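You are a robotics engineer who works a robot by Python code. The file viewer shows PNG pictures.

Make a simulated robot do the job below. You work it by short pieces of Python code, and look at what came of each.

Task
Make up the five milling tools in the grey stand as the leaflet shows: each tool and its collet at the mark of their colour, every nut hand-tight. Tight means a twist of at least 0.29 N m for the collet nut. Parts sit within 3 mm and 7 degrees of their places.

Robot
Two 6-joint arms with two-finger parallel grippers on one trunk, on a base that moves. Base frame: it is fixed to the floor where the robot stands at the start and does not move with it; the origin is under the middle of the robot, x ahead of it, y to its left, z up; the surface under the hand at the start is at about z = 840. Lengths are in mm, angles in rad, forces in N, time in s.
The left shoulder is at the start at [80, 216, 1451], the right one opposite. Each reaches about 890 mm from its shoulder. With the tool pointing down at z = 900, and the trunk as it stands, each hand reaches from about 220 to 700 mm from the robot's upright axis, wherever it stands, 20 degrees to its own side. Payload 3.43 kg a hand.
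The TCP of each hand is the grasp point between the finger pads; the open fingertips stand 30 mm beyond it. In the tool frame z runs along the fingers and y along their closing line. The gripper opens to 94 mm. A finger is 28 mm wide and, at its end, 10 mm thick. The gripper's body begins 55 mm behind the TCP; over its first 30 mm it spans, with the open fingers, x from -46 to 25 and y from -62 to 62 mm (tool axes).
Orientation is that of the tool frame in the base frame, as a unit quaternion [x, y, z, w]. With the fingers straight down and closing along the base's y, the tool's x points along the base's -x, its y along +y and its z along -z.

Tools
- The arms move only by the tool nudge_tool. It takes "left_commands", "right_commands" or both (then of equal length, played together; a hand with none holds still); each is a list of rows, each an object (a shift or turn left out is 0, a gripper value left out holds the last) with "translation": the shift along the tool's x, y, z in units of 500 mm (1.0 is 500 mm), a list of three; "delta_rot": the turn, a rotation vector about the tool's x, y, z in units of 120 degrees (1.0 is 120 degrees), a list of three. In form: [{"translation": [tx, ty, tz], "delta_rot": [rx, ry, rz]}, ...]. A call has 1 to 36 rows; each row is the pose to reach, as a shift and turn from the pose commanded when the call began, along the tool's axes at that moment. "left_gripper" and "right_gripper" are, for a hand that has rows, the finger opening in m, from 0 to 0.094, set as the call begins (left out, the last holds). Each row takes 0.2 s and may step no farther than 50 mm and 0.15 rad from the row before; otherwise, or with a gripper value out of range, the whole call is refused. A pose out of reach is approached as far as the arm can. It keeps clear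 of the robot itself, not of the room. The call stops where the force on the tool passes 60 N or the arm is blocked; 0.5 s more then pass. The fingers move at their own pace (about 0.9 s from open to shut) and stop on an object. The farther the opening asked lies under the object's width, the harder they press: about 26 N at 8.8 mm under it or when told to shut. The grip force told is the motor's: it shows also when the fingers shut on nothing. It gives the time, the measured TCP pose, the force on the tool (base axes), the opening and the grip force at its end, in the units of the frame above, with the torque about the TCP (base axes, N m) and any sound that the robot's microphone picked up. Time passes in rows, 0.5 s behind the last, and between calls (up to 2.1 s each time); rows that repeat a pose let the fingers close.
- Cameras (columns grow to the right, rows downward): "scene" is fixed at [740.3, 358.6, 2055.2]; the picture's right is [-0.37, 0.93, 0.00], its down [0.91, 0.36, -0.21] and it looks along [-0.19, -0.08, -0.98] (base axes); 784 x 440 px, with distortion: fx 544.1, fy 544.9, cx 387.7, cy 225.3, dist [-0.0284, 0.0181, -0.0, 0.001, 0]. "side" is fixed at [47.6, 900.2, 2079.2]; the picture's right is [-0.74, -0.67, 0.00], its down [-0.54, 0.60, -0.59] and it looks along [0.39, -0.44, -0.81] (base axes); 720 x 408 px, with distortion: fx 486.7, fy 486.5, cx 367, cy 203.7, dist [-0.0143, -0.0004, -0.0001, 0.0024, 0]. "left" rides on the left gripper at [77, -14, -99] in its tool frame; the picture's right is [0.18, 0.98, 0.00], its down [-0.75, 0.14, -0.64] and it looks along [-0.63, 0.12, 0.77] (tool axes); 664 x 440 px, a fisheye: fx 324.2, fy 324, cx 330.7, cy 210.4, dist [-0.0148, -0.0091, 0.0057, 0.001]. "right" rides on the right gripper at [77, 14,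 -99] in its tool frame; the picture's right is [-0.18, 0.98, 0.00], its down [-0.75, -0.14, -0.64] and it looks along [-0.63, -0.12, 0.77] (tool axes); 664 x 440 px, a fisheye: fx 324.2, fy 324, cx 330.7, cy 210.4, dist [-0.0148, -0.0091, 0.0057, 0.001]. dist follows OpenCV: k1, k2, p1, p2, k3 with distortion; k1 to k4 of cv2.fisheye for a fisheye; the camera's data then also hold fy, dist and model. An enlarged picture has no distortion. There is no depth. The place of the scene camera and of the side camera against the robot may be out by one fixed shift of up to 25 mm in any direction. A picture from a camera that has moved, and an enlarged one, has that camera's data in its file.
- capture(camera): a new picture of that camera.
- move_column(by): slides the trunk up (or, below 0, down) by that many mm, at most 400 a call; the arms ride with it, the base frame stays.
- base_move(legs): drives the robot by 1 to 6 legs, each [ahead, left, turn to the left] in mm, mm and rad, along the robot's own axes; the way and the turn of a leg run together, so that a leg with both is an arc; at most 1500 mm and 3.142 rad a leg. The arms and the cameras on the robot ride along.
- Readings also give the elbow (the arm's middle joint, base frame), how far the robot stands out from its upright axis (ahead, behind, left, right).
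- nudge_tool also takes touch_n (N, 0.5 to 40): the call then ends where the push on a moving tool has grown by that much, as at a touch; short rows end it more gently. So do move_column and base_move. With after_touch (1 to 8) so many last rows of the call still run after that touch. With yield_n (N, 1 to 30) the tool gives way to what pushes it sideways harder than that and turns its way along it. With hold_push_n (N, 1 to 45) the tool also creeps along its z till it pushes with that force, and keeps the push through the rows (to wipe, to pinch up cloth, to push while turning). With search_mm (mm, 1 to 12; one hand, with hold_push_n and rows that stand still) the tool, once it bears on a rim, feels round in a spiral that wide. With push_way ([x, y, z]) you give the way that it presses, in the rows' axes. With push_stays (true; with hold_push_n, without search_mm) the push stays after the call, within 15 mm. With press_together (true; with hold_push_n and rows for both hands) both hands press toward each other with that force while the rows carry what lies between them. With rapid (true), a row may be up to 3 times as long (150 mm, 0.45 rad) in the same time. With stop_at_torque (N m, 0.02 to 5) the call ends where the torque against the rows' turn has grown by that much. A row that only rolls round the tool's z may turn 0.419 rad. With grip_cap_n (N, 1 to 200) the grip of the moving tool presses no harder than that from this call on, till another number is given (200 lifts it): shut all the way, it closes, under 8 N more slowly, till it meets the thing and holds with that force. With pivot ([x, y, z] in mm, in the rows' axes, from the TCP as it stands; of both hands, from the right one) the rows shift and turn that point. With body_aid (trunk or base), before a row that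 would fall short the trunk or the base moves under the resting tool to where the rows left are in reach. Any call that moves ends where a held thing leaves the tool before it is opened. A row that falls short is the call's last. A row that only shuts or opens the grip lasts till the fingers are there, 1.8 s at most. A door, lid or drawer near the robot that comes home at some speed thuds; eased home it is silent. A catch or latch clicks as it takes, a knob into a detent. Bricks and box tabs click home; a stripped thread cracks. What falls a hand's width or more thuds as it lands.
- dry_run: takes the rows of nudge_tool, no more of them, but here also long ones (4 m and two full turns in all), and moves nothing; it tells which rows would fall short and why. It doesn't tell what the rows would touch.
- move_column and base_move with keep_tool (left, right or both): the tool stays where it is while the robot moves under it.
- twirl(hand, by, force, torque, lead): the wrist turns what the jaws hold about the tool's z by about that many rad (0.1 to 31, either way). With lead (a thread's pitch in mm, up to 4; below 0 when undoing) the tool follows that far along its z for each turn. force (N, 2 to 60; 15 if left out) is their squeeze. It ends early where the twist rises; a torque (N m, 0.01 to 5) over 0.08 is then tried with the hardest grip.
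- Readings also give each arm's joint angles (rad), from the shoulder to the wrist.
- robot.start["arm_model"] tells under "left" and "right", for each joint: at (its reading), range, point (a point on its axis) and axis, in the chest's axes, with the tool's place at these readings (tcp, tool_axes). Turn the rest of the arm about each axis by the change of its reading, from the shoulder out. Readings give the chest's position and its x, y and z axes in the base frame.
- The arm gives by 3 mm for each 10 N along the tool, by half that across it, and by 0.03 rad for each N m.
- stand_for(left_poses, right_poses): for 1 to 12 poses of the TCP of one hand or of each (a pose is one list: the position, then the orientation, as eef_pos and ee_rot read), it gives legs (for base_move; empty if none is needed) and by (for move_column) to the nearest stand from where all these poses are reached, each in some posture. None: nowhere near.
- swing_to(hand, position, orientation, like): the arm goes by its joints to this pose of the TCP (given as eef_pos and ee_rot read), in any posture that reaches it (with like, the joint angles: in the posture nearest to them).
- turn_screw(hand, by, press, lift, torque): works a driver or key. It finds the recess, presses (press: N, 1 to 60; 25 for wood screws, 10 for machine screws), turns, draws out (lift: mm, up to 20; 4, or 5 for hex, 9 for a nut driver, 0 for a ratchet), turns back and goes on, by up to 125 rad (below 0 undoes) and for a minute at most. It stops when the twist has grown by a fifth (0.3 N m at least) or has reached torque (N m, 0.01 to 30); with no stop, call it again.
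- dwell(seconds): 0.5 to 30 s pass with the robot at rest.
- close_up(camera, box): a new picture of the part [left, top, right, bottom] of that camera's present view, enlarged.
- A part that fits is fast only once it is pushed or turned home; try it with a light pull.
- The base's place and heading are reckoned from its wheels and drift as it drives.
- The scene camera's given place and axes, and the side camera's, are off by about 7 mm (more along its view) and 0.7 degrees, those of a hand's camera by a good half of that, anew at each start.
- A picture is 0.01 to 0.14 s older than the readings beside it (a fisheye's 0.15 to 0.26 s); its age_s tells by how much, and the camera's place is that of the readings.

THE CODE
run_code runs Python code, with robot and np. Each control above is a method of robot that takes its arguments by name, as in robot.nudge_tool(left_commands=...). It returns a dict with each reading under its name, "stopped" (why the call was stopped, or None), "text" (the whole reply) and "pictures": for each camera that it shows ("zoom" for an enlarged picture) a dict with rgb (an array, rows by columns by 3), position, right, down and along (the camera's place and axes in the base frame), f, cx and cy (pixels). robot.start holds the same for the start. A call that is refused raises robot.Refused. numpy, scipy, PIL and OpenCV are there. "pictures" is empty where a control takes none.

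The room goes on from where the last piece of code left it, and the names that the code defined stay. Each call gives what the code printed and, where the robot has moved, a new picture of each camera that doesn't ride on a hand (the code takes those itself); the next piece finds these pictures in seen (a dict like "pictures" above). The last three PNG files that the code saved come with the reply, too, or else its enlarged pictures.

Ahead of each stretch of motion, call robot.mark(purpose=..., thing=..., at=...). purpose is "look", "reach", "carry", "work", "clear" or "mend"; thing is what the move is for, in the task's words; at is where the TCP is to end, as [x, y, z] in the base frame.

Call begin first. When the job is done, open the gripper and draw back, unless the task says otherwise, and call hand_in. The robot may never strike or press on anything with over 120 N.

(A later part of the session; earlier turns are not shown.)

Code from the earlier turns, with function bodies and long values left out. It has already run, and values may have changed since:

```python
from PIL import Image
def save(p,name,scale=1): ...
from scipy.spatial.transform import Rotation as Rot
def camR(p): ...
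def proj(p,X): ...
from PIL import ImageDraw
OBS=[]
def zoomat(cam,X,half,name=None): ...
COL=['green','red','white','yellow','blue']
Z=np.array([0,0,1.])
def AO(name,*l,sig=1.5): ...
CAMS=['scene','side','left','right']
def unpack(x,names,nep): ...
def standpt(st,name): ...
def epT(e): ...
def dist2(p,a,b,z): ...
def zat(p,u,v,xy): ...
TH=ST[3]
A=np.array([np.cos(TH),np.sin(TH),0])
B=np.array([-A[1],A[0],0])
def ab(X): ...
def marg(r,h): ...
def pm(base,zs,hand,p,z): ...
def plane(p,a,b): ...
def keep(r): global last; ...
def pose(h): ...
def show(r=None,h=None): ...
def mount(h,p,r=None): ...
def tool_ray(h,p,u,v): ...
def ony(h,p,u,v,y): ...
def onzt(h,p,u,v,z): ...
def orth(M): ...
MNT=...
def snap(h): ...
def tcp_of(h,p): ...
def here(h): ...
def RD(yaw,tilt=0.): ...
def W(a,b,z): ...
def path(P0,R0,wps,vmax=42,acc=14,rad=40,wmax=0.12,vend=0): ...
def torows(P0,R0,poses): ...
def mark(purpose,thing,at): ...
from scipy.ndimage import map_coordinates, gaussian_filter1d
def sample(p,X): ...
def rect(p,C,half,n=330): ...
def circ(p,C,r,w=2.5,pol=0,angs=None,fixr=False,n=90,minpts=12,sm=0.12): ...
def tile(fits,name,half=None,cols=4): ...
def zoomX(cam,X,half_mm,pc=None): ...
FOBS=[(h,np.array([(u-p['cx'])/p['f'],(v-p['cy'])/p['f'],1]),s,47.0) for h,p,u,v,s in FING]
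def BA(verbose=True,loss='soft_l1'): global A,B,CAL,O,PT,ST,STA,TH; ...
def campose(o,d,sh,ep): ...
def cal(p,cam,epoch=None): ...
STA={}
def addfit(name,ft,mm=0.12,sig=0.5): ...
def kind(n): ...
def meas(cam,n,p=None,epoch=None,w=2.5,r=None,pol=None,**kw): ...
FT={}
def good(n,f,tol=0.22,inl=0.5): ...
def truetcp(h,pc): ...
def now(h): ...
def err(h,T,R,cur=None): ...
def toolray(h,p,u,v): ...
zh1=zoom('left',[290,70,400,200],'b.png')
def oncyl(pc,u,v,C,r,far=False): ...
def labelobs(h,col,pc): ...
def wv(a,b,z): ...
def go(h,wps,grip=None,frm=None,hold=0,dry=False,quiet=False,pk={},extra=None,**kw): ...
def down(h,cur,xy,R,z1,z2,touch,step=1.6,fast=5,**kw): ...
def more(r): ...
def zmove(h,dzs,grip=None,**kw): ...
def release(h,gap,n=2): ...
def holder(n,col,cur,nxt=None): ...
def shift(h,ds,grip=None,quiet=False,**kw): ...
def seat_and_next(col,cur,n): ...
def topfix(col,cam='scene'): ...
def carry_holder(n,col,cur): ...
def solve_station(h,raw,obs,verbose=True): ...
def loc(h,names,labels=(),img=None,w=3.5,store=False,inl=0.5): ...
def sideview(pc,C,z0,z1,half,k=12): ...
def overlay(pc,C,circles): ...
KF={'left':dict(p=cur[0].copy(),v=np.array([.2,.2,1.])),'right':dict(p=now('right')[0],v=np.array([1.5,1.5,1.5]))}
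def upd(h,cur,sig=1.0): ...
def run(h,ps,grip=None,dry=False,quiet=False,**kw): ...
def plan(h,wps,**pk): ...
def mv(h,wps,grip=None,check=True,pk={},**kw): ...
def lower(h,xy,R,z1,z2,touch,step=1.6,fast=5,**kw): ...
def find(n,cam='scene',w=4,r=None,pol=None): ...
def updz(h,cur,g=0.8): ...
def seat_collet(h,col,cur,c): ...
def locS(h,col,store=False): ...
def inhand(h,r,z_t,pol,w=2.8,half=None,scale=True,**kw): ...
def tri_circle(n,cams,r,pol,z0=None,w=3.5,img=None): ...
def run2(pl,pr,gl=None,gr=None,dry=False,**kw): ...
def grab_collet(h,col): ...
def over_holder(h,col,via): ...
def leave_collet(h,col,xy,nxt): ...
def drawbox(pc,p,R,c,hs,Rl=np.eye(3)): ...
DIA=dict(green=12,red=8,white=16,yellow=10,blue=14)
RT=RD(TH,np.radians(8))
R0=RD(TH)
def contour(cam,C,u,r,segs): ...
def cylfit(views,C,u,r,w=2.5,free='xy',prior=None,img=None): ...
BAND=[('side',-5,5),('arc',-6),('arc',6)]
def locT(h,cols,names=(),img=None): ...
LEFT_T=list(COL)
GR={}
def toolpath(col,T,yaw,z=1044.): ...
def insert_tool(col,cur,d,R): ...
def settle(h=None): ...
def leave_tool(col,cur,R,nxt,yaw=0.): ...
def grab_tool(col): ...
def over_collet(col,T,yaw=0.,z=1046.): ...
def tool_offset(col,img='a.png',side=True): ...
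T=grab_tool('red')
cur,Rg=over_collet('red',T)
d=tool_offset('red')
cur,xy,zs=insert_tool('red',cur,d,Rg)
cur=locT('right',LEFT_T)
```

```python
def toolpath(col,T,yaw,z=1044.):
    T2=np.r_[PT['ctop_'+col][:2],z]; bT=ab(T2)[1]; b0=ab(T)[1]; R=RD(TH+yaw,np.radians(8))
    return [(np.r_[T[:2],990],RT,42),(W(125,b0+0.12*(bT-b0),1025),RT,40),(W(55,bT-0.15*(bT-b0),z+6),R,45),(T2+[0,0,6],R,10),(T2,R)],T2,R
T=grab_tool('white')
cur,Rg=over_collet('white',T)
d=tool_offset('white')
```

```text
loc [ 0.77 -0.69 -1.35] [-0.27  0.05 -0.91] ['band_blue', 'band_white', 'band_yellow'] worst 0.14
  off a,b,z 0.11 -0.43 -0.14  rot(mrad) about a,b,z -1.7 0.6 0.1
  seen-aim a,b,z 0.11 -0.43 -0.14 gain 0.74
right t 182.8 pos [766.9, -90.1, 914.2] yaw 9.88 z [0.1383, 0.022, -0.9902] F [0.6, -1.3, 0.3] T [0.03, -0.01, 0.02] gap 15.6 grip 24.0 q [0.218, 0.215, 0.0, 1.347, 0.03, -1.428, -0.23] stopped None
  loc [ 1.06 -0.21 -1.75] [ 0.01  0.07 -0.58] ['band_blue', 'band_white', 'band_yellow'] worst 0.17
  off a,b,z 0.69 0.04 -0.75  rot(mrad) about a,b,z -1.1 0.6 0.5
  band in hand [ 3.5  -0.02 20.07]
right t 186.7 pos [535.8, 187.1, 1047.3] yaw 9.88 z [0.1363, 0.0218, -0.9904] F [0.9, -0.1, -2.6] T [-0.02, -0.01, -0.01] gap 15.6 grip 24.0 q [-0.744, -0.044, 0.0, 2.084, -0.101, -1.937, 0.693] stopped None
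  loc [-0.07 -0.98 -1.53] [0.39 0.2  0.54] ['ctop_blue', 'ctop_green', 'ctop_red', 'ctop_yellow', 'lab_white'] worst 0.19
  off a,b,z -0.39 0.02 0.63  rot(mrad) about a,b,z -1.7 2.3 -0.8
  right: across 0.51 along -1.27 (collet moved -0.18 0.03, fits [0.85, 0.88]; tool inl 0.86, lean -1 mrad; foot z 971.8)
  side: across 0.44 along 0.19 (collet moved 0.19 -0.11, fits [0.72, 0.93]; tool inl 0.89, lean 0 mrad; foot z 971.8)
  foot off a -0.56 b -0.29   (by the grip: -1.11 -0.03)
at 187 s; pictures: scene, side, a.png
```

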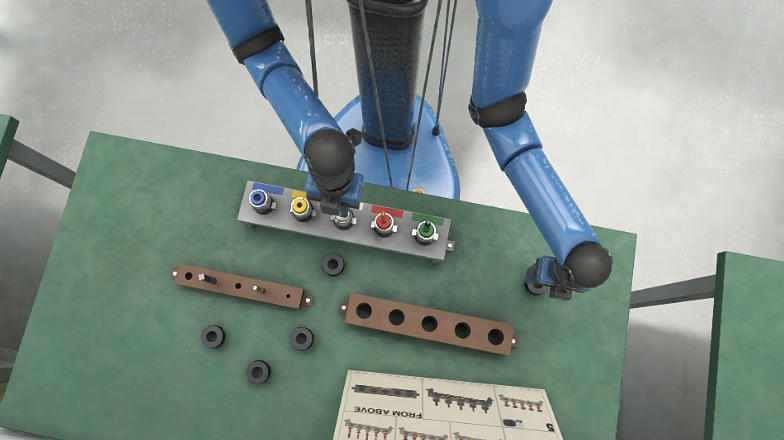

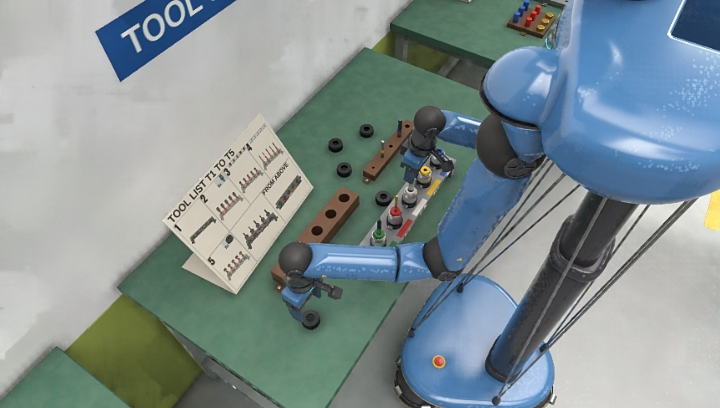

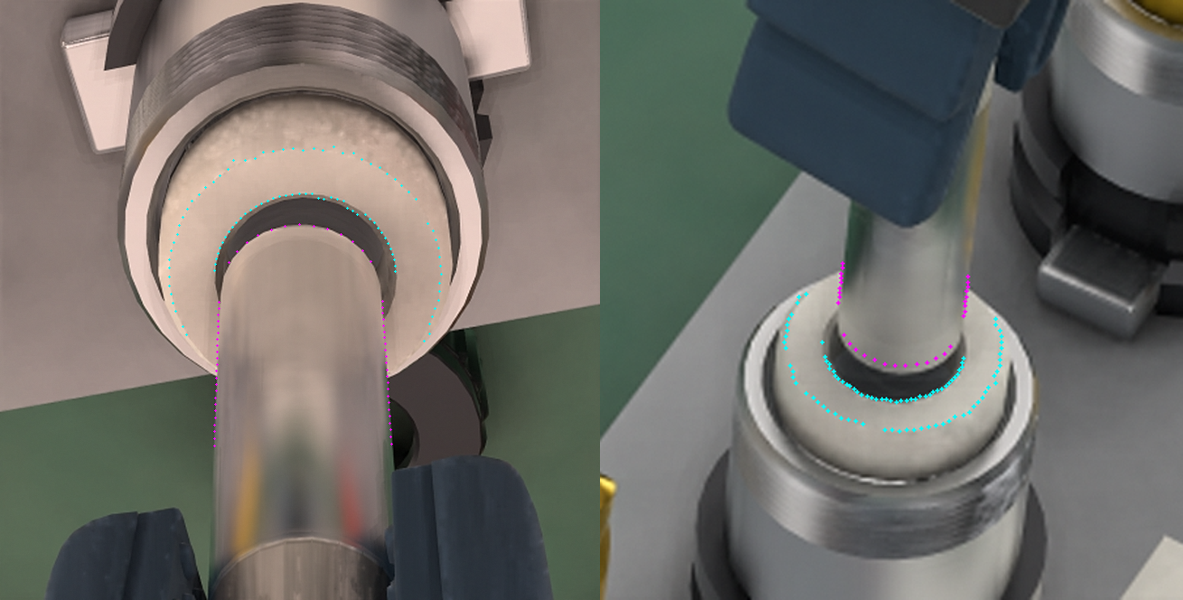

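```python
cur,xy,zs=insert_tool('white',cur,d,Rg)
assert abs(cur[0][2]-zs)<1.8
leave_tool('white',cur,Rg,'yellow')
save(zoomX('side',PT['ctop_white']+[0,0,20],70),'b.png')
T=grab_tool('yellow')
cur,Rg=over_collet('yellow',T)
d=tool_offset('yellow',img='c.png')
```

```text
right t 191.4 pos [535.0, 186.5, 1008.4] yaw 10.0 z [0.1362, 0.0219, -0.9904] F [0.3, 0.2, -1.6] T [0.03, -0.01, -0.01] gap 15.6 grip 24.5 q [-0.742, -0.073, 0.0, 1.99, -0.096, -1.813, 0.703] stopped stopped in row 19 (right hand): the force on the tool changed by as much as was asked; the commanded pose now lies on the row's line, as far along as the tool got
  loc [ 0.07  0.94 -1.85] [0.63 0.49 0.41] ['ctop_blue', 'ctop_green', 'ctop_red', 'ctop_yellow', 'lab_red', 'lab_white', 'lab_yellow'] worst 0.17
  off a,b,z -0.00 -0.19 0.32  rot(mrad) about a,b,z -1.7 0.1 -0.4
  seen-aim a,b,z -0.00 -0.19 -0.70 gain 0.52
right t 192.3 pos [534.7, 186.0, 1008.6] yaw 9.88 z [0.1363, 0.0218, -0.9904] F [-0.2, -0.1, 0.5] T [0.04, 0.02, -0.01] gap 31.7 grip 0.1 q [-0.742, -0.073, 0.0, 1.99, -0.096, -1.812, 0.705] stopped None
right t 195.5 pos [738.1, 75.4, 915.6] yaw 10.0 z [0.1362, 0.0219, -0.9904] F [0.7, 0.2, 0.2] T [-0.01, -0.02, 0.0] gap 31.7 grip 0.0 q [-0.175, 0.199, 0.0, 1.368, -0.024, -1.433, 0.166] stopped None
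  loc [ 0.91 -0.95 -0.99] [ 0.12  0.05 -0.  ] ['band_blue', 'band_yellow'] worst 0.14
  off a,b,z 0.47 -0.91 -0.29  rot(mrad) about a,b,z -2.2 -0.3 -1.4
  seen-aim a,b,z 0.47 -0.91 -0.29 gain 0.55
right t 197.0 pos [738.5, 75.7, 914.2] yaw 9.88 z [0.1363, 0.0218, -0.9904] F [0.3, 1.5, 0.0] T [0.01, 0.0, 0.0] gap 9.1 grip 25.9 q [-0.176, 0.201, 0.0, 1.367, -0.024, -1.431, 0.169] stopped None
  loc [ 0.71  0.33 -1.4 ] [0.3  0.13 0.46] ['band_blue', 'band_yellow'] worst 0.12
  off a,b,z 0.08 0.53 -0.24  rot(mrad) about a,b,z -0.9 1.0 -0.6
  band in hand [ 2.96 -0.51 20.66]
right t 200.1 pos [550.3, 100.7, 1047.4] yaw 10.0 z [0.1362, 0.0219, -0.9904] F [-0.6, -0.3, -0.8] T [-0.04, 0.0, 0.01] gap 9.1 grip 26.1 q [-0.501, -0.183, 0.0, 2.22, -0.072, -1.915, 0.463] stopped None
  loc [-0.84 -0.7  -0.8 ] [0.27 0.1  1.02] ['ctop_blue', 'ctop_red', 'lab_blue', 'lab_yellow'] worst 0.37
  off a,b,z -0.80 0.91 -0.35  rot(mrad) about a,b,z -2.6 1.4 -0.6
  right: across -0.13 along -1.77 (collet moved -0.16 -0.07, fits [0.72, 0.91]; tool inl 0.85, lean 6 mrad; foot z 970.3)
  side: across 0.93 along -0.22 (collet moved 0.21 -0.09, fits [0.67, 0.84]; tool inl 0.94, lean 0 mrad; foot z 970.3)
  foot off a -1.24 b 0.41   (by the grip: -0.88 0.34)
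at 201 s; pictures: scene, side, a.png, b.png, c.png
```

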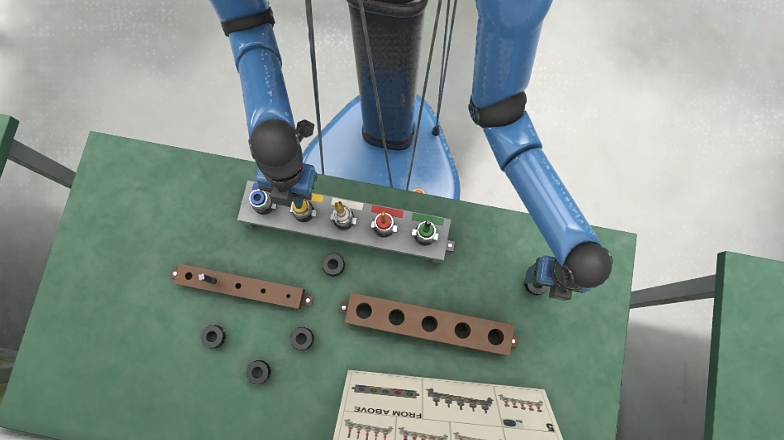

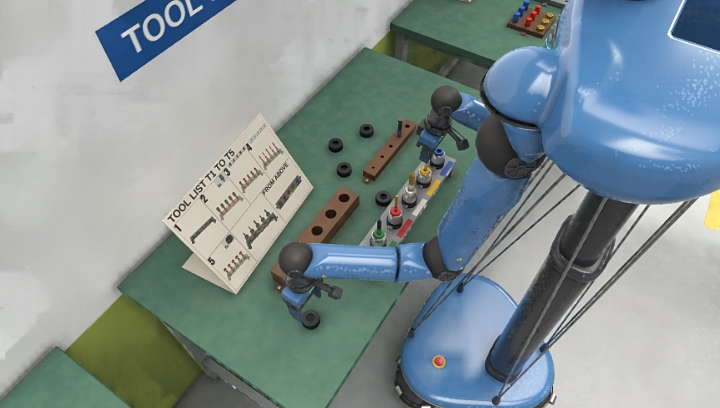

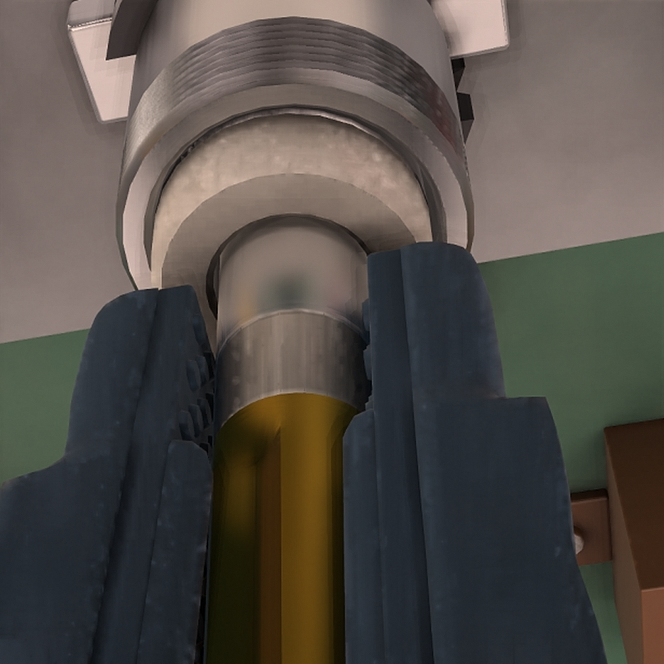

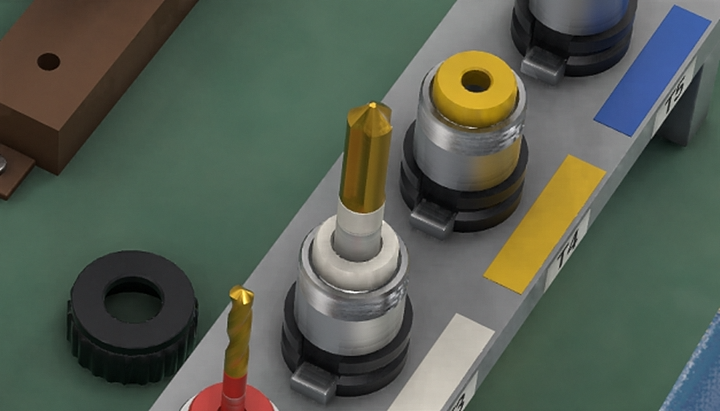

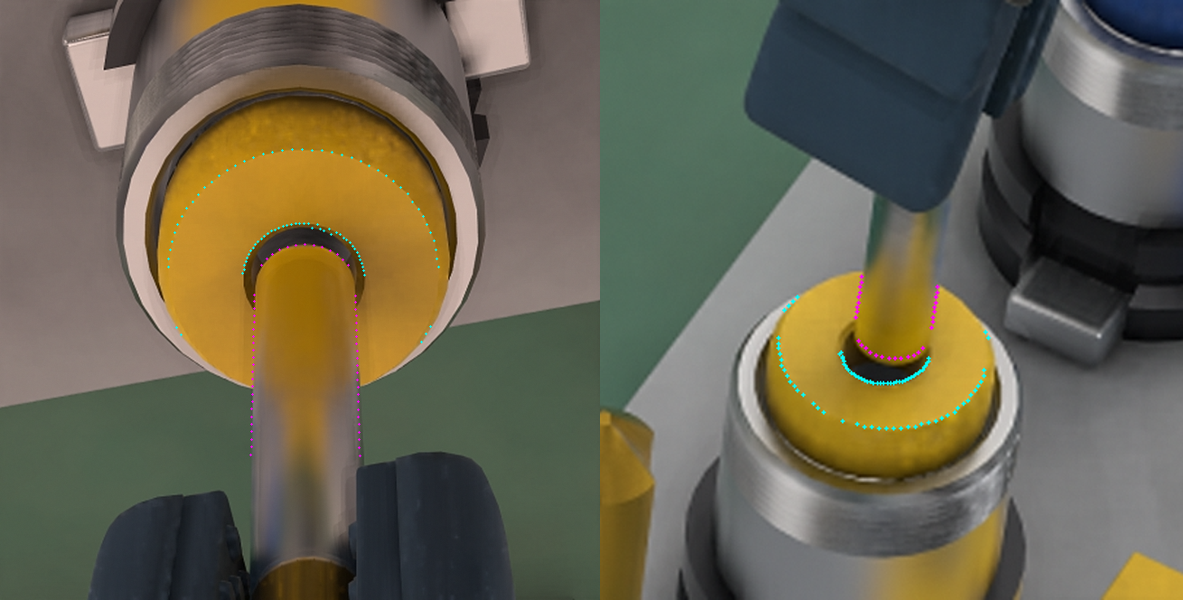

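```python
cur,xy,zs=insert_tool('yellow',cur,d,Rg)
assert abs(cur[0][2]-zs)<1.8
leave_tool('yellow',cur,Rg,'blue')
save(zoomX('side',PT['ctop_yellow']+[0,0,20],70),'b.png')
T=grab_tool('blue')
cur,Rg=over_collet('blue',T)
d=tool_offset('blue',img='c.png')
```

```text
right t 204.8 pos [551.8, 99.4, 1009.2] yaw 9.88 z [0.1363, 0.0218, -0.9904] F [0.6, 0.0, 0.1] T [0.0, 0.0, -0.02] gap 9.1 grip 25.6 q [-0.496, -0.211, 0.0, 2.119, -0.068, -1.785, 0.468] stopped stopped in row 18 (right hand): the force on the tool changed by as much as was asked; the commanded pose now lies on the row's line, as far along as the tool got
  loc [ 0.23 -0.19 -1.62] [ 0.19  0.05 -0.11] ['ctop_blue', 'ctop_red', 'lab_blue', 'lab_white', 'lab_yellow'] worst 0.35
  off a,b,z 0.59 0.14 -0.79  rot(mrad) about a,b,z -2.4 1.5 -0.3
  seen-aim a,b,z 0.59 0.14 -2.09 gain 0.52
right t 205.5 pos [551.9, 99.4, 1008.9] yaw 9.88 z [0.1363, 0.0218, -0.9904] F [-0.3, -0.4, 0.2] T [0.02, -0.01, -0.01] gap 32.1 grip 0.1 q [-0.496, -0.211, 0.0, 2.117, -0.068, -1.785, 0.468] stopped None
right t 208.9 pos [757.9, -34.4, 913.8] yaw 10.0 z [0.1362, 0.0219, -0.9904] F [0.6, 0.0, 0.8] T [0.01, 0.03, 0.03] gap 32.1 grip 0.1 q [0.089, 0.19, 0.0, 1.379, 0.012, -1.431, -0.099] stopped None
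  loc [-0.07  0.05 -0.06] [0.01 0.03 0.01] ['band_blue'] worst 0.01
  off a,b,z 0.34 -0.21 -0.53  rot(mrad) about a,b,z -1.3 0.3 -0.5
  seen-aim a,b,z 0.34 -0.21 -0.53 gain 0.56
right t 210.4 pos [756.0, -35.4, 914.4] yaw 9.88 z [0.1363, 0.0218, -0.9904] F [0.7, 0.9, -0.2] T [0.02, 0.0, -0.02] gap 13.6 grip 22.7 q [0.089, 0.188, 0.0, 1.382, 0.012, -1.433, -0.099] stopped None
  loc [-1.25  0.6  -1.1 ] [0.15 0.49 0.13] ['band_blue'] worst 0.08
  off a,b,z -1.06 0.43 -0.08  rot(mrad) about a,b,z -0.1 1.3 -2.1
  band in hand [ 1.85 -0.43 20.98]
right t 213.5 pos [568.8, 12.0, 1047.7] yaw 10.0 z [0.1362, 0.0219, -0.9904] F [-0.7, 0.2, -1.1] T [0.0, -0.02, 0.01] gap 13.6 grip 23.7 q [-0.164, -0.258, 0.0, 2.288, -0.024, -1.894, 0.145] stopped None
  loc [-0.03 -0.4  -1.48] [-0.41  0.23 -0.06] ['ctop_yellow'] worst 0.02
  off a,b,z 0.15 -0.56 1.41  rot(mrad) about a,b,z -3.0 -0.1 -0.5
  right: across 0.43 along 0.71 (collet moved 0.46 -0.29, fits [0.82, 1.0]; tool inl 0.76, lean 10 mrad; foot z 971.9)
  side: across -0.89 along 1.94 (collet moved 0.28 -0.09, fits [0.6, 0.79]; tool inl 1.00, lean 0 mrad; foot z 971.9)
  foot off a 1.10 b -0.62   (by the grip: 1.24 -1.05)
at 214 s; pictures: scene, side, a.png, b.png, c.png
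```

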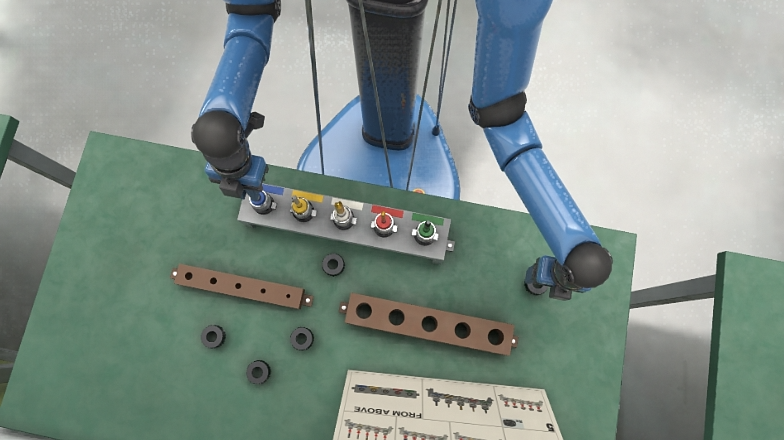

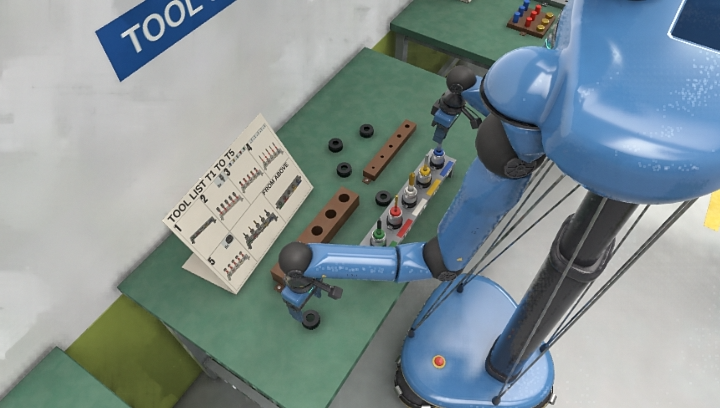

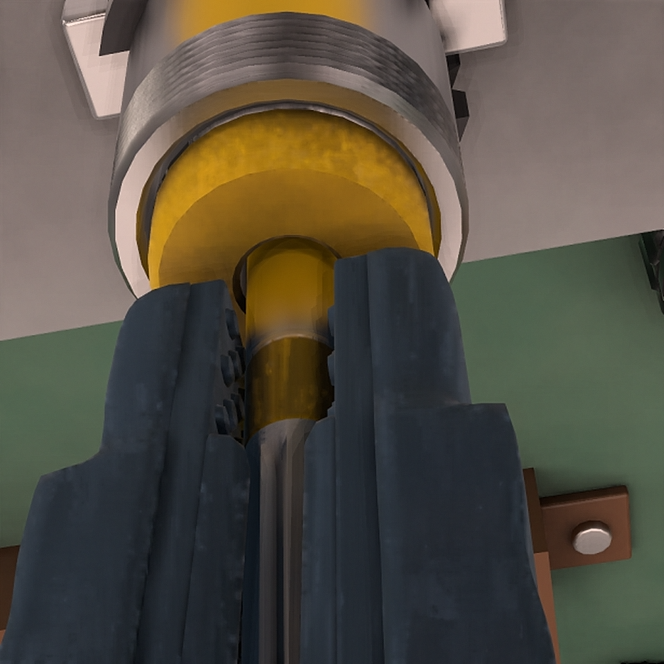

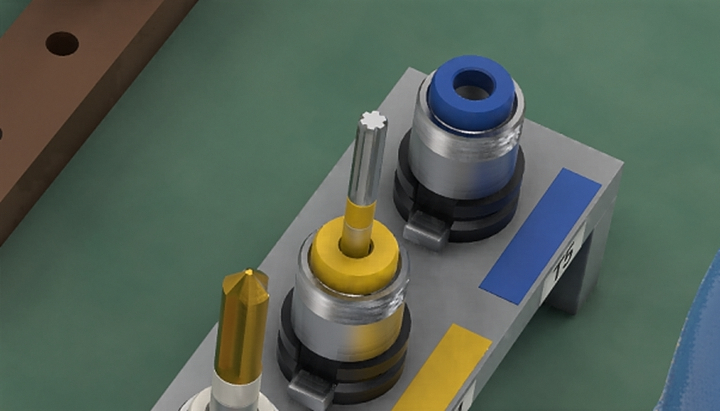

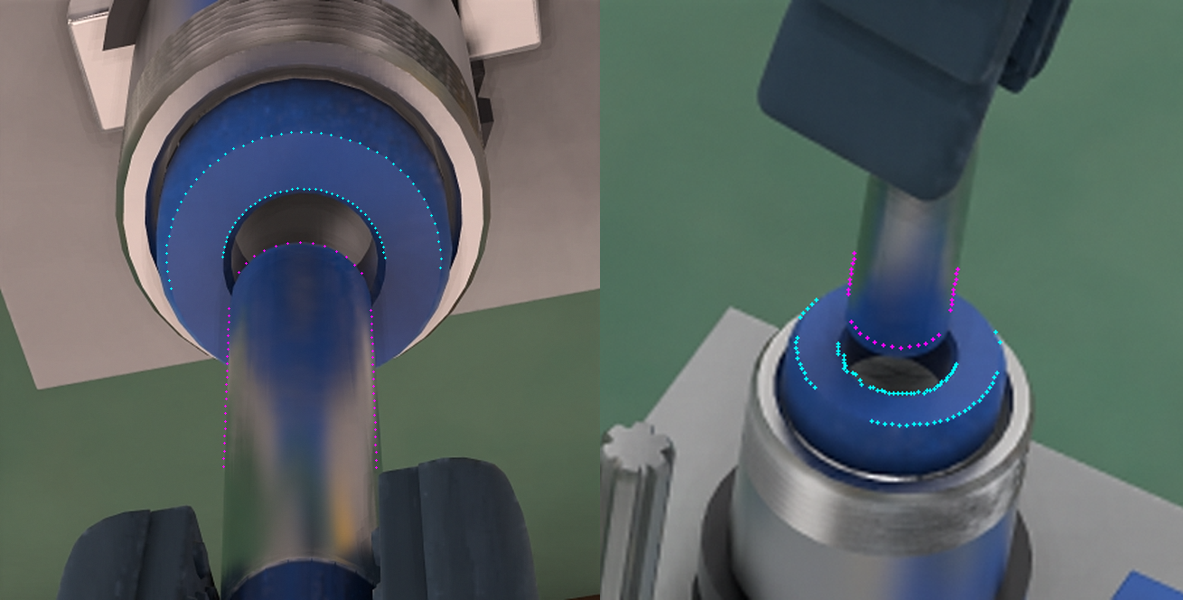

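```python
cur,xy,zs=insert_tool('blue',cur,d,Rg)
curR=cur
cl=loc('left',['nut_L']); err('left',np.r_[PT['nut_L'][:2],960],R0,cl); upd('left',cl,0.5)
pn=cal(zoomX('left',PT['nut_L']-[0,0,8],42),'left'); save(pn,'b.png')
pm_=cal(FT['left','nut_F2']['p']['raw'],'left')
ph_=cal(zh1,'left')
Image.fromarray(np.hstack([sideview(pm_,PT['nut_F2'],815,880,30,k=10),sideview(pn,PT['nut_L'],800,865,30,k=10)])).save('c.png')
# thread: profile down the near side of a holder
pt=cal(zoomX('right',PT['top_blue']-20*A-[0,0,6],10),'right'); v=(pt['position']-PT['top_blue'])*[1,1,0]; v/=np.linalg.norm(v)
zz=np.arange(945,960,0.02); I=np.mean([sample(pt,np.r_[PT['top_blue'][:2],0]+20*Rot.from_rotvec([0,0,a]).apply(v)+zz[:,None]*Z).mean(1) for a in np.linspace(-.15,.15,7)],0)
from scipy.signal import find_peaks
I=np.nan_to_num(I); pk,_=find_peaks(-(gaussian_filter1d(I,5)-gaussian_filter1d(I,40)),prominence=2); print(zz[pk],np.diff(zz[pk]))
```

```text
right t 218.2 pos [565.6, 12.0, 1008.1] yaw 9.89 z [0.14, 0.0241, -0.9899] F [0.9, 0.0, 0.0] T [0.0, -0.04, -0.04] gap 13.6 grip 23.7 q [-0.169, -0.298, 0.0, 2.19, -0.024, -1.751, 0.154] stopped stopped in row 19 (right hand): the force on the tool changed by as much as was asked; the commanded pose now lies on the row's line, as far along as the tool got
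  loc [ 0.34  0.66 -1.47] [ 0.39 -0.09 -0.15] ['ctop_yellow', 'lab_blue', 'lab_yellow'] worst 0.97
  off a,b,z -0.51 0.97 -1.34  rot(mrad) about a,b,z -3.7 -4.4 -1.2
  loc [ 0.29  0.66 -0.08] [ 0.3  -0.13  0.09] ['nut_L'] worst 0.05
  off a,b,z 0.06 -0.23 -0.05  rot(mrad) about a,b,z -0.1 -0.3 -2.8
  seen-aim a,b,z 0.04 -0.40 -0.05 gain 0.69
[947.2  948.76 950.28 951.74 953.24 954.68 956.16 957.64] [1.56 1.52 1.46 1.5  1.44 1.48 1.48]
at 218 s; pictures: scene, side, a.png, b.png, c.png
```

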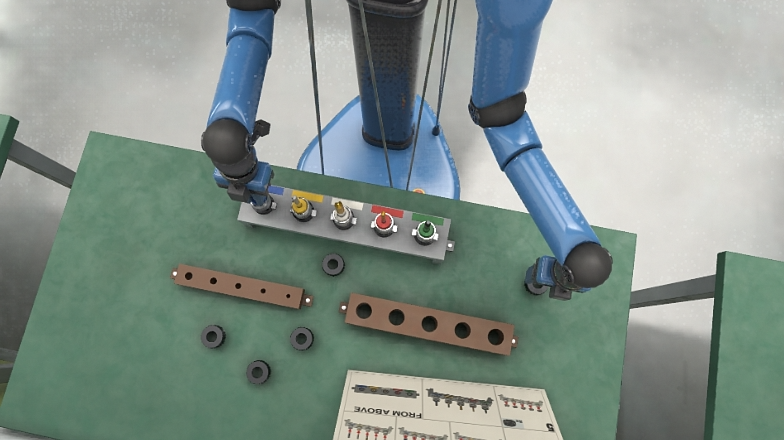

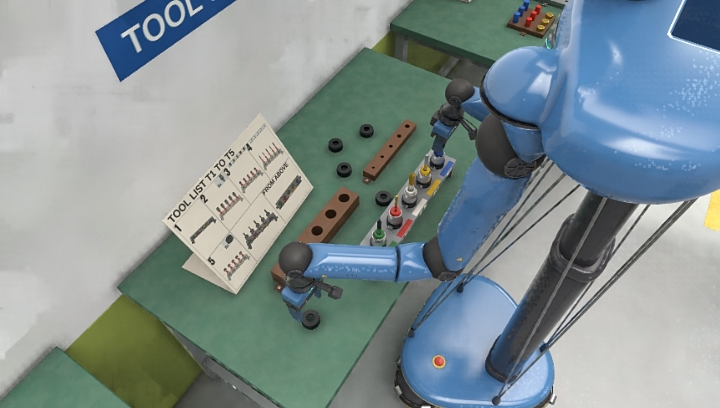

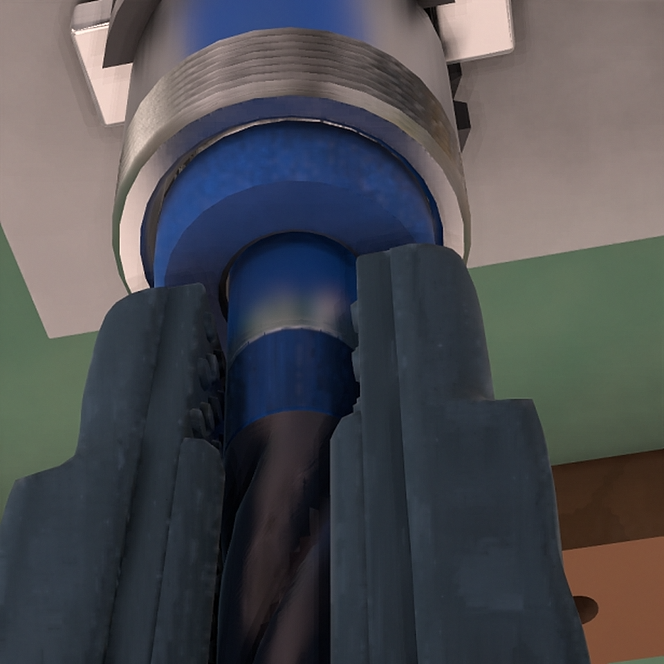

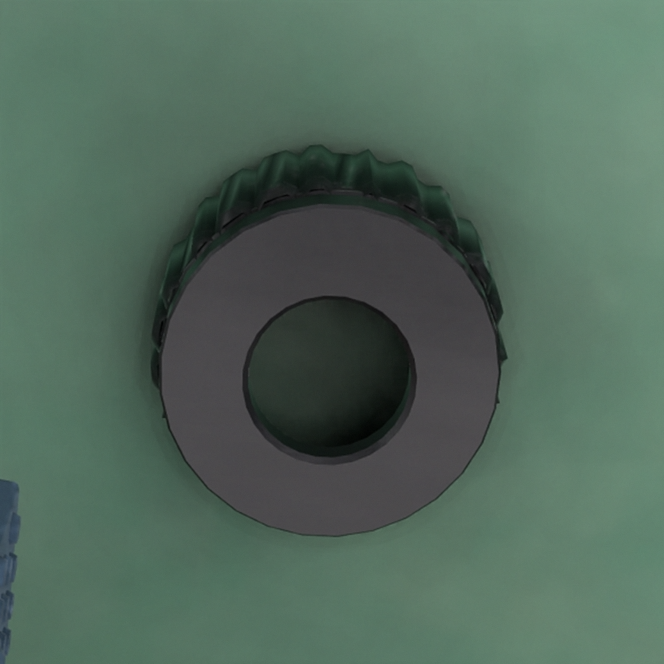

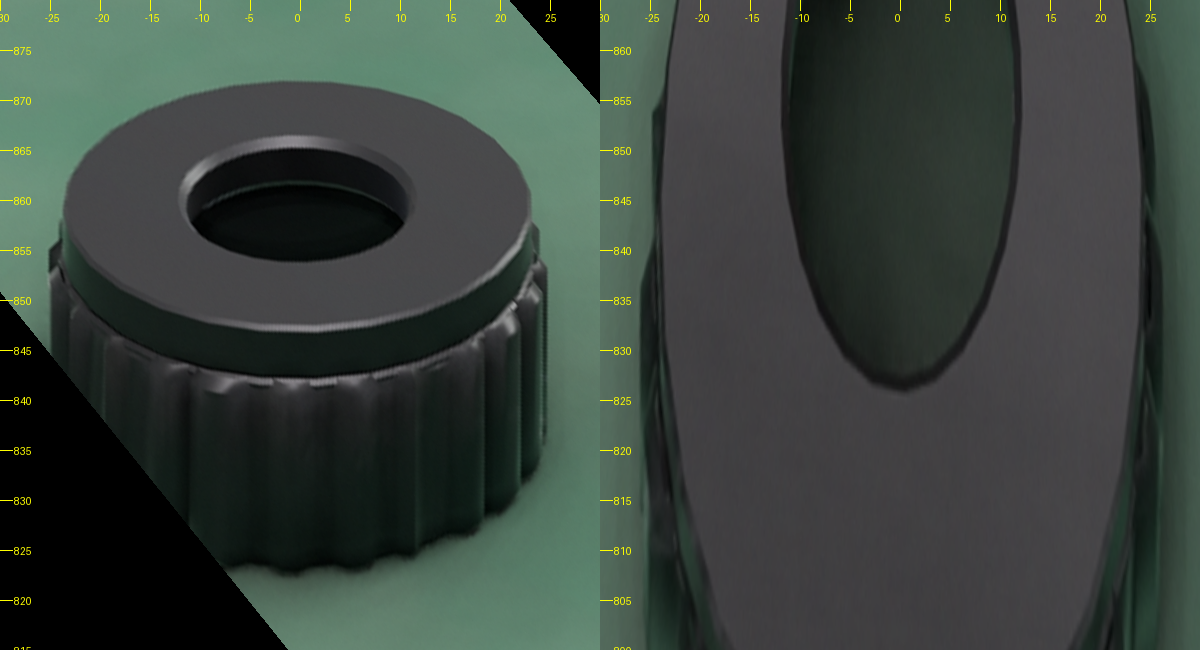

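```python
oldST=ST.copy(); oldPT={k:v.copy() for k,v in PT.items()}
FOBS=[(h,dv,s,47.95) for h,dv,s,hy in FOBS]
OBS[:]=[o for o in OBS if not o['name'].startswith(('top_','ctop_'))]
import inspect
BA(verbose=False)
for c_ in CAMS[2:]: print(c_,MNT[c_][0]+MNT[c_][1]@CAL['d'][c_][:3],np.degrees(CAL['d'][c_][3:]))
dW=ST[:3]-oldST[:3]; print('world moved',dW@A,dW@B,dW[2],np.degrees(ST[3]),ST[4])
for k in PT:
    if k.startswith(('top_','ctop_','band_')): PT[k]=oldPT[k]+dW
ZS=ST[2]; ZC=ZS+60; ZR=ZS+52.15
R0=RD(TH); RT=RD(TH,np.radians(8))
l=[]
for c_ in COL:
    n='top_'+c_; PT[n][2]=ZR; PT['ctop_'+c_][2]=ZC
    f=circ(cal(zoomX('scene',PT[n],28),'scene'),PT[n],18.9,pol=-1,w=0.8); l.append((c_,f)); print(c_,ab(PT[n]),None if f is None else(ab(f['C']),round(f['r'],2),f['inl']))
tile(l,'a.png',cols=5)
for n in['nut_L','nut_M','nut_F1','nut_F2','nut_F3']: print(n,ab(PT[n]),PT[n][2].round(1)); find(n) if n!='nut_L' else None
cl=loc('left',['nut_L']); err('left',KF['left']['p'],R0,cl)
curR=locS('right','blue'); err('right',KF['right']['p'],RT,curR)
```

```text
left [  82.75  -19.83 -104.21] [ 0.09 -0.08 -0.29]
right [ 79.47  17.25 -96.83] [-0.1   0.19  0.11]
world moved -1.5360944689145188 -0.08083920275088553 2.6112789272128794 10.00890036078922 87.94104639976064
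green [ -0.01 176.33] (array([  0.04, 176.06]), np.float64(18.56), 0.9111111111111111)
red [-0.57 87.69] (array([-0.68, 87.9 ]), np.float64(18.57), 0.9444444444444444)
white [ 0.17 -0.13] (array([0.08, 0.31]), np.float64(18.53), 0.8555555555555555)
yellow [  0.09 -88.04] (array([  0.2 , -87.88]), np.float64(18.52), 0.8888888888888888)
blue [   0.32 -176.79] (array([  -0.05, -177.26]), np.float64(18.67), 0.35555555555555557)
nut_L [ 47.96 437.54] 862.4
nut_M [92.98 -8.62] 862.4
   nut_M scene moved by [0.15 0.08] (np.float64(11.93), 1.0) ok
nut_F1 [262.59 -41.08] 862.5
   nut_F1 scene moved by [-0.08 -0.03] (np.float64(11.93), 1.0) ok
nut_F2 [ 348.75 -116.91] 862.4
   nut_F2 scene moved by [0.15 0.14] (np.float64(11.93), 1.0) ok
nut_F3 [ 295.86 -230.86] 862.4
   nut_F3 scene moved by [0.06 0.15] (np.float64(11.93), 1.0) ok
  loc [ 0.27  0.69 -0.  ] [ 0.32 -0.13  0.1 ] ['nut_L'] worst 0.05
  off a,b,z -0.00 -0.09 0.06  rot(mrad) about a,b,z -0.1 -0.3 -2.8
  loc [ 0.75  0.41 -1.14] [ 0.28 -0.3  -0.07] ['ctop_yellow', 'lab_blue'] worst 0.22
  off a,b,z -0.12 0.65 -1.03  rot(mrad) about a,b,z -3.9 -4.6 -1.2
at 218 s; pictures: a.png
```

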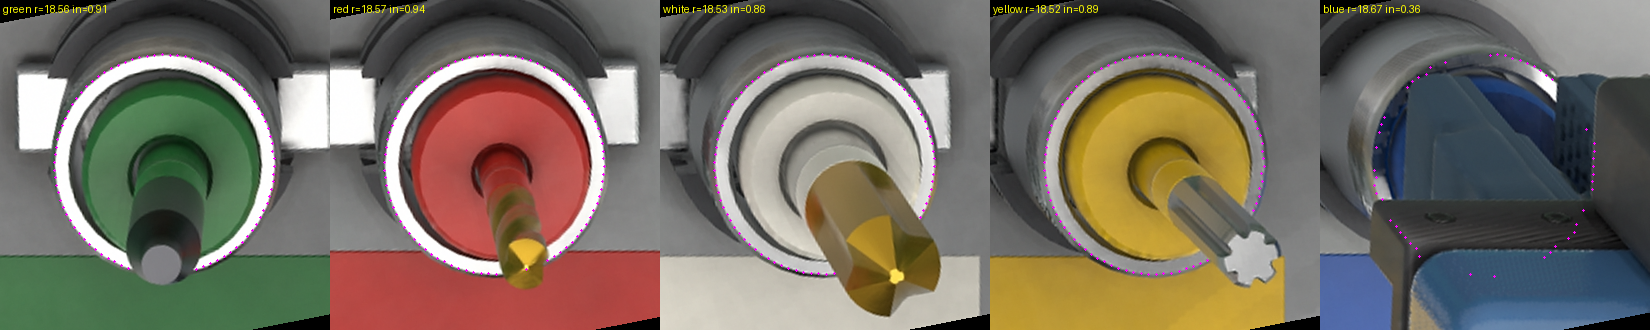

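```python
for c_,f in l[:4]: PT['top_'+c_]=f['C']
ZN=862.4
upd('right',curR,0.5)
mark('clear','blue tool',curR[0]+45*A)
run('right',[(KF['right']['p'].copy(),RT)],grip=32)
P=KF['right']['p'].copy(); TR=np.r_[PT['nut_F3'][:2],1000]; TL=np.r_[PT['nut_L'][:2],ZN+14]
pr=plan('right',[(P+70*A,RT,30),(TR,R0)],acc=7); pl=plan('left',[(TL,R0)],acc=4,vmax=14)
t=run2(pl,pr,dry=True); print(t)
mark('reach','nut for the green tool',TL)
run2(pl,pr); settle()
cl=loc('left',['nut_L'],img='a.png'); err('left',TL,R0,cl); upd('left',cl,0.5)
f=circ(cal(zoomX('scene',PT['top_blue'],28),'scene'),PT['top_blue'],18.55,pol=-1,w=0.8); print(ab(f['C']),f['r'],f['inl'])
if f['inl']>0.6: PT['top_blue']=f['C']
TIP={}
for c_ in COL:
    X=np.r_[PT['ctop_'+c_][:2],ZC+20.5]
    f=cylfit([(cal(zoomX('side',X,25),'side'),BAND),(cal(zoomX('scene',X,25),'scene'),BAND)],X,Z,DIA[c_]/2,w=1,free='xyz'); print(c_,'band',ab(f['C']),f['C'][2].round(1),round(f['inl'],2))
    TIP[c_]=np.r_[f['C'][:2],PT['tip_'+c_][2]-PT['band_'+c_][2]+ZC+20.5]
print(TIP)
save(zoomX('side',PT['ctop_white']+[0,0,20],150),'b.png'); save(snap('left'),'c.png')
```

```text
seen-aim a,b,z -0.12 0.65 -1.03 gain 0.41
right t 218.8 pos [564.5, 13.3, 1007.0] yaw 9.89 z [0.14, 0.0241, -0.9899] F [0.0, -0.2, 0.3] T [0.02, 0.01, 0.02] gap 31.8 grip 0.0 q [-0.169, -0.302, 0.0, 2.192, -0.026, -1.747, 0.154] stopped None
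every row is in reach
left t 221.8 pos [504.4, 625.4, 876.4] yaw 9.87 z [-0.002, -0.0002, -1.0] F [-0.1, 0.1, 0.7] T [-0.04, 0.01, -0.01] gap 66.0 grip 0.0 q [0.628, 0.084, 0.0, 1.401, 0.0, -1.487, -0.62] stopped None
right t 221.8 pos [865.0, 11.2, 1000.7] yaw 9.98 z [-0.004, -0.0003, -1.0] F [0.0, 0.2, 0.0] T [0.01, -0.01, 0.0] gap 31.8 grip 0.0 q [0.017, 0.637, 0.0, 0.963, -0.002, -1.604, -0.028] stopped None
  loc [1.06 0.31 0.36] [ 0.11 -0.34 -0.02] ['nut_L'] worst 0.08
  off a,b,z 0.07 0.04 -0.35  rot(mrad) about a,b,z -0.2 0.0 -2.5
  seen-aim a,b,z 0.07 0.04 -0.35 gain 0.46
[   0.45 -176.59] 18.535934580722014 0.8888888888888888
green band [ -0.65 174.54] 989.1 0.83
red band [-0.68 86.92] 989.2 0.71
white band [-0.23 -0.06] 988.7 0.74
yellow band [  0.51 -87.79] 989.0 0.75
blue band [  -0.39 -176.52] 989.1 0.76
{'green': array([ 503.06,  356.84, 1033.7 ]), 'red': array([ 518.26,  270.54, 1038.78]), 'white': array([ 533.82,  184.97, 1044.15]), 'yellow': array([ 549.79,   98.7 , 1033.46]), 'blue': array([ 564.33,   11.17, 1038.89])}
at 222 s; pictures: scene, side, a.png, b.png, c.png
```

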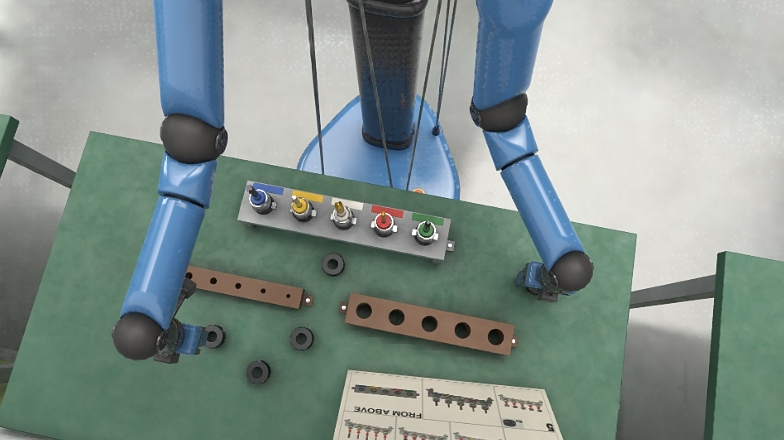

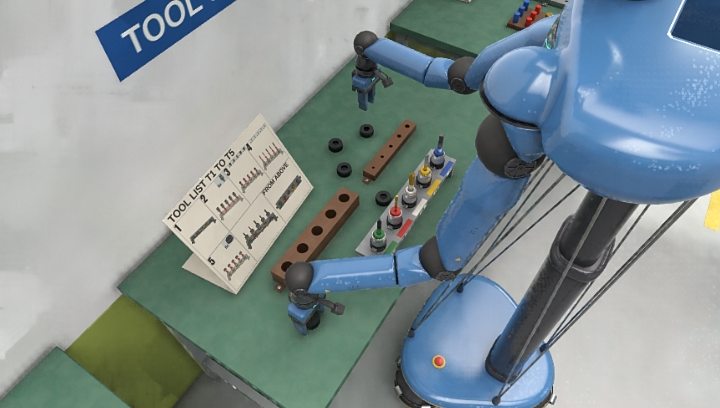

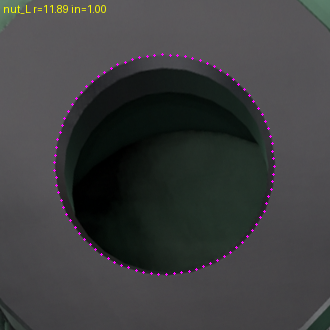

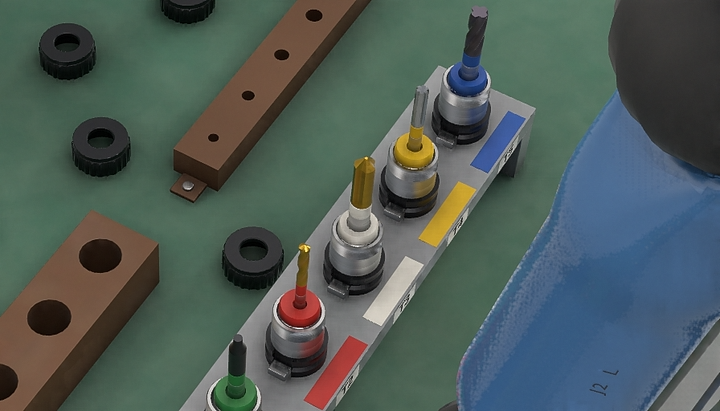

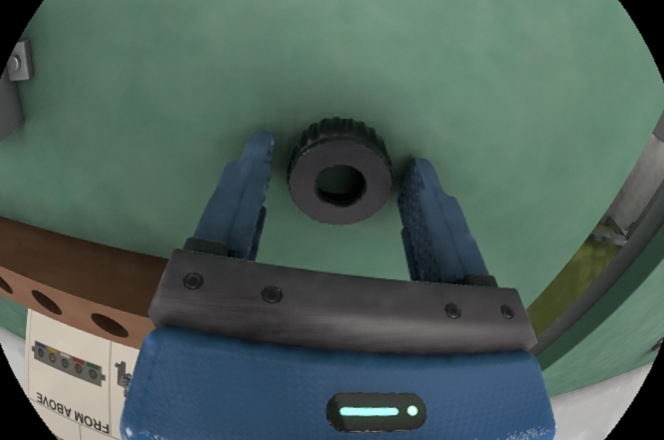

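```python
SH={'left':np.array([-270,215.6]),'right':np.array([-270,-215.6])}
def lean(h,col,th):
    d=ab(PT['top_'+col])-SH[h]; d/=np.linalg.norm(d); out=d[0]*A+d[1]*B
    return Rot.from_rotvec(np.cross(out,Z)*th)      # swings the fingertips outward
def nutpose(h,col,xy,zN,th,yaw,g):
    R=lean(h,col,th)*RD(TH+yaw); return np.r_[xy[:2],zN]-R.apply(g),R
def over_height(col,th): return TIP[col][2]+5+22*np.cos(th)+25*np.sin(th)
g=np.array([0,0,14.])
r=run('left',[(TL,R0)]*2,grip=40); assert 46<r['left_finger_gap']<52
for th in(8,9,10,11,12):
    th=np.radians(th); P,R=nutpose('left','green',TIP['green'],over_height('green',th),th,0,g)
    wps=[(np.r_[TL[:2],960],R0,60),(P+70*B+15*A+2*Z,R,50),(P,R)]
    print(np.degrees(th),P,run('left',plan('left',wps,acc=6),dry=True)[:160])
```

```text
left t 223.7 pos [506.3, 625.5, 876.9] yaw 9.87 z [-0.002, -0.0002, -1.0] F [-1.5, -0.6, 0.5] T [0.01, -0.01, -0.01] gap 46.8 grip 15.8 q [0.628, 0.084, 0.0, 1.403, -0.002, -1.489, -0.62] stopped None
8.0 [ 501.11  356.78 1077.82] every row is in reach
9.0 [ 500.87  356.77 1078.16] every row is in reach
10.0 [ 500.63  356.76 1078.49] every row is in reach
11.0 [ 500.39  356.76 1078.8 ] every row is in reach
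12.000000000000002 [ 500.15  356.75 1079.11] every row is in reach
at 224 s; pictures: scene, side
```

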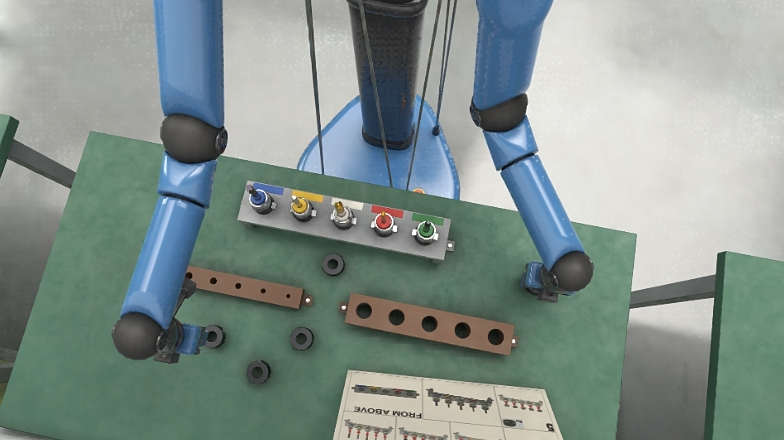

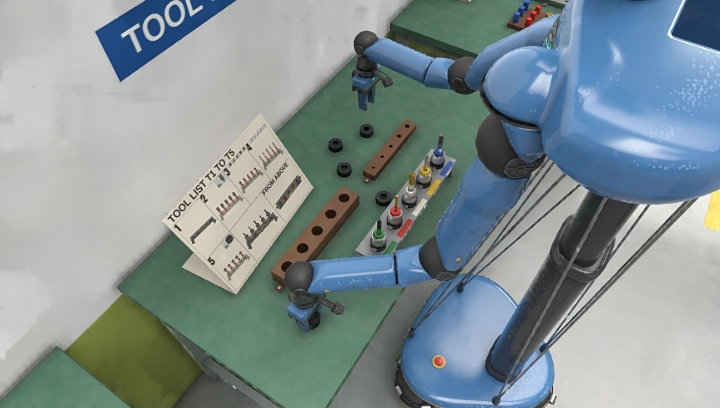

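```python
def locN(h,col,**kw):
    k=COL.index(col); near=[c for c in COL if abs(COL.index(c)-k)<=1]
    raw=snap(h); STA.pop((h,0,np.array(raw['position'],float).round(3).tobytes()),None); pc=cal(raw,h); obs=[]
    for c_ in near:
        for n,z,(u,v) in labelobs(h,c_,pc): obs.append((n,standpt(ST,n),np.array([(u-z['cx'])/z['f'],(v-z['cy'])/z['f'],1]),0.25))
    for c_ in near:
        if c_ in NUTTED: continue
        X=PT['top_'+c_]
        try: f=circ(cal(zoomX(h,X,30,pc),h),X,18.58,w=3,pol=-1)
        except Exception: continue
        if f and f['inl']>0.42 and abs(f['r']-18.58)<0.4: obs.append(('top_'+c_,X,(f['C']-pc['position'])@camR(pc),0.3))
    if obs: solve_station(h,raw,obs)
    else: print('  no landmarks')
    return truetcp(h,cal(raw,h))
NUTTED=set()
def nut_in_hand(h,z_t):
    """the nut's top face in the tool frame"""
    raw=snap(h); p,R=truetcp(h,cal(raw,h)); z=zoomX(h,p+R.apply([0,0,z_t]),30); tm,Rm=MNT[h]; d=CAL['d'][h]
    Rw=RD(TH).as_matrix(); t2=Rw@(tm+Rm@d[:3]); R2=Rw@Rm@Rot.from_rotvec(d[3:]).as_matrix()
    q=dict(z); q.update(position=t2,right=R2[:,0],down=R2[:,1],along=R2[:,2])
    f=circ(q,np.array([0,0,-z_t]),11.92,w=2.5,pol=0); C=t2+(f['C']-t2)*11.92/f['r']
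    print('  nut in hand',Rw.T@f['C'],'r',round(f['r'],2),round(f['inl'],2),'by size',Rw.T@C)
    return Rw.T@f['C'],f
th=np.radians(10); P,R=nutpose('left','green',TIP['green'],over_height('green',th),th,0,g)
mark('carry','nut onto the green tool',[*PT['top_green'][:2],997])
r=mv('left',[(np.r_[TL[:2],960],R0,60),(P+75*B+15*A+2*Z,R,45),(P,R)],grip=36,pk=dict(acc=6)); settle()
cur=locN('left','green'); err('left',P,R,cur); upd('left',cur,0.5)
c,f=nut_in_hand('left',13.7); tile([('n',f)],'b.png')
save(snap('left'),'a.png',1.5); save(zoomX('side',TIP['green'],60),'c.png')
```

```text
left t 227.3 pos [501.5, 357.8, 1078.1] yaw 10.02 z [0.1693, 0.007, -0.9855] F [0.2, -0.1, -1.1] T [0.0, -0.01, 0.01] gap 46.7 grip 25.6 q [-0.155, -0.271, 0.0, 2.395, -0.003, -1.955, 0.164] stopped None
  loc [-0.21 -0.57 -0.29] [-0.29  0.17 -0.09] ['top_green', 'top_red'] worst 0.07
  off a,b,z 0.74 -0.12 -1.02  rot(mrad) about a,b,z -0.5 4.0 0.4
  seen-aim a,b,z 0.74 -0.12 -1.02 gain 0.66
  nut in hand [ 0.63 -0.14 13.7 ] r 11.71 0.68 by size [-0.86  0.22 15.83]
at 228 s; pictures: scene, side, b.png, a.png, c.png
```

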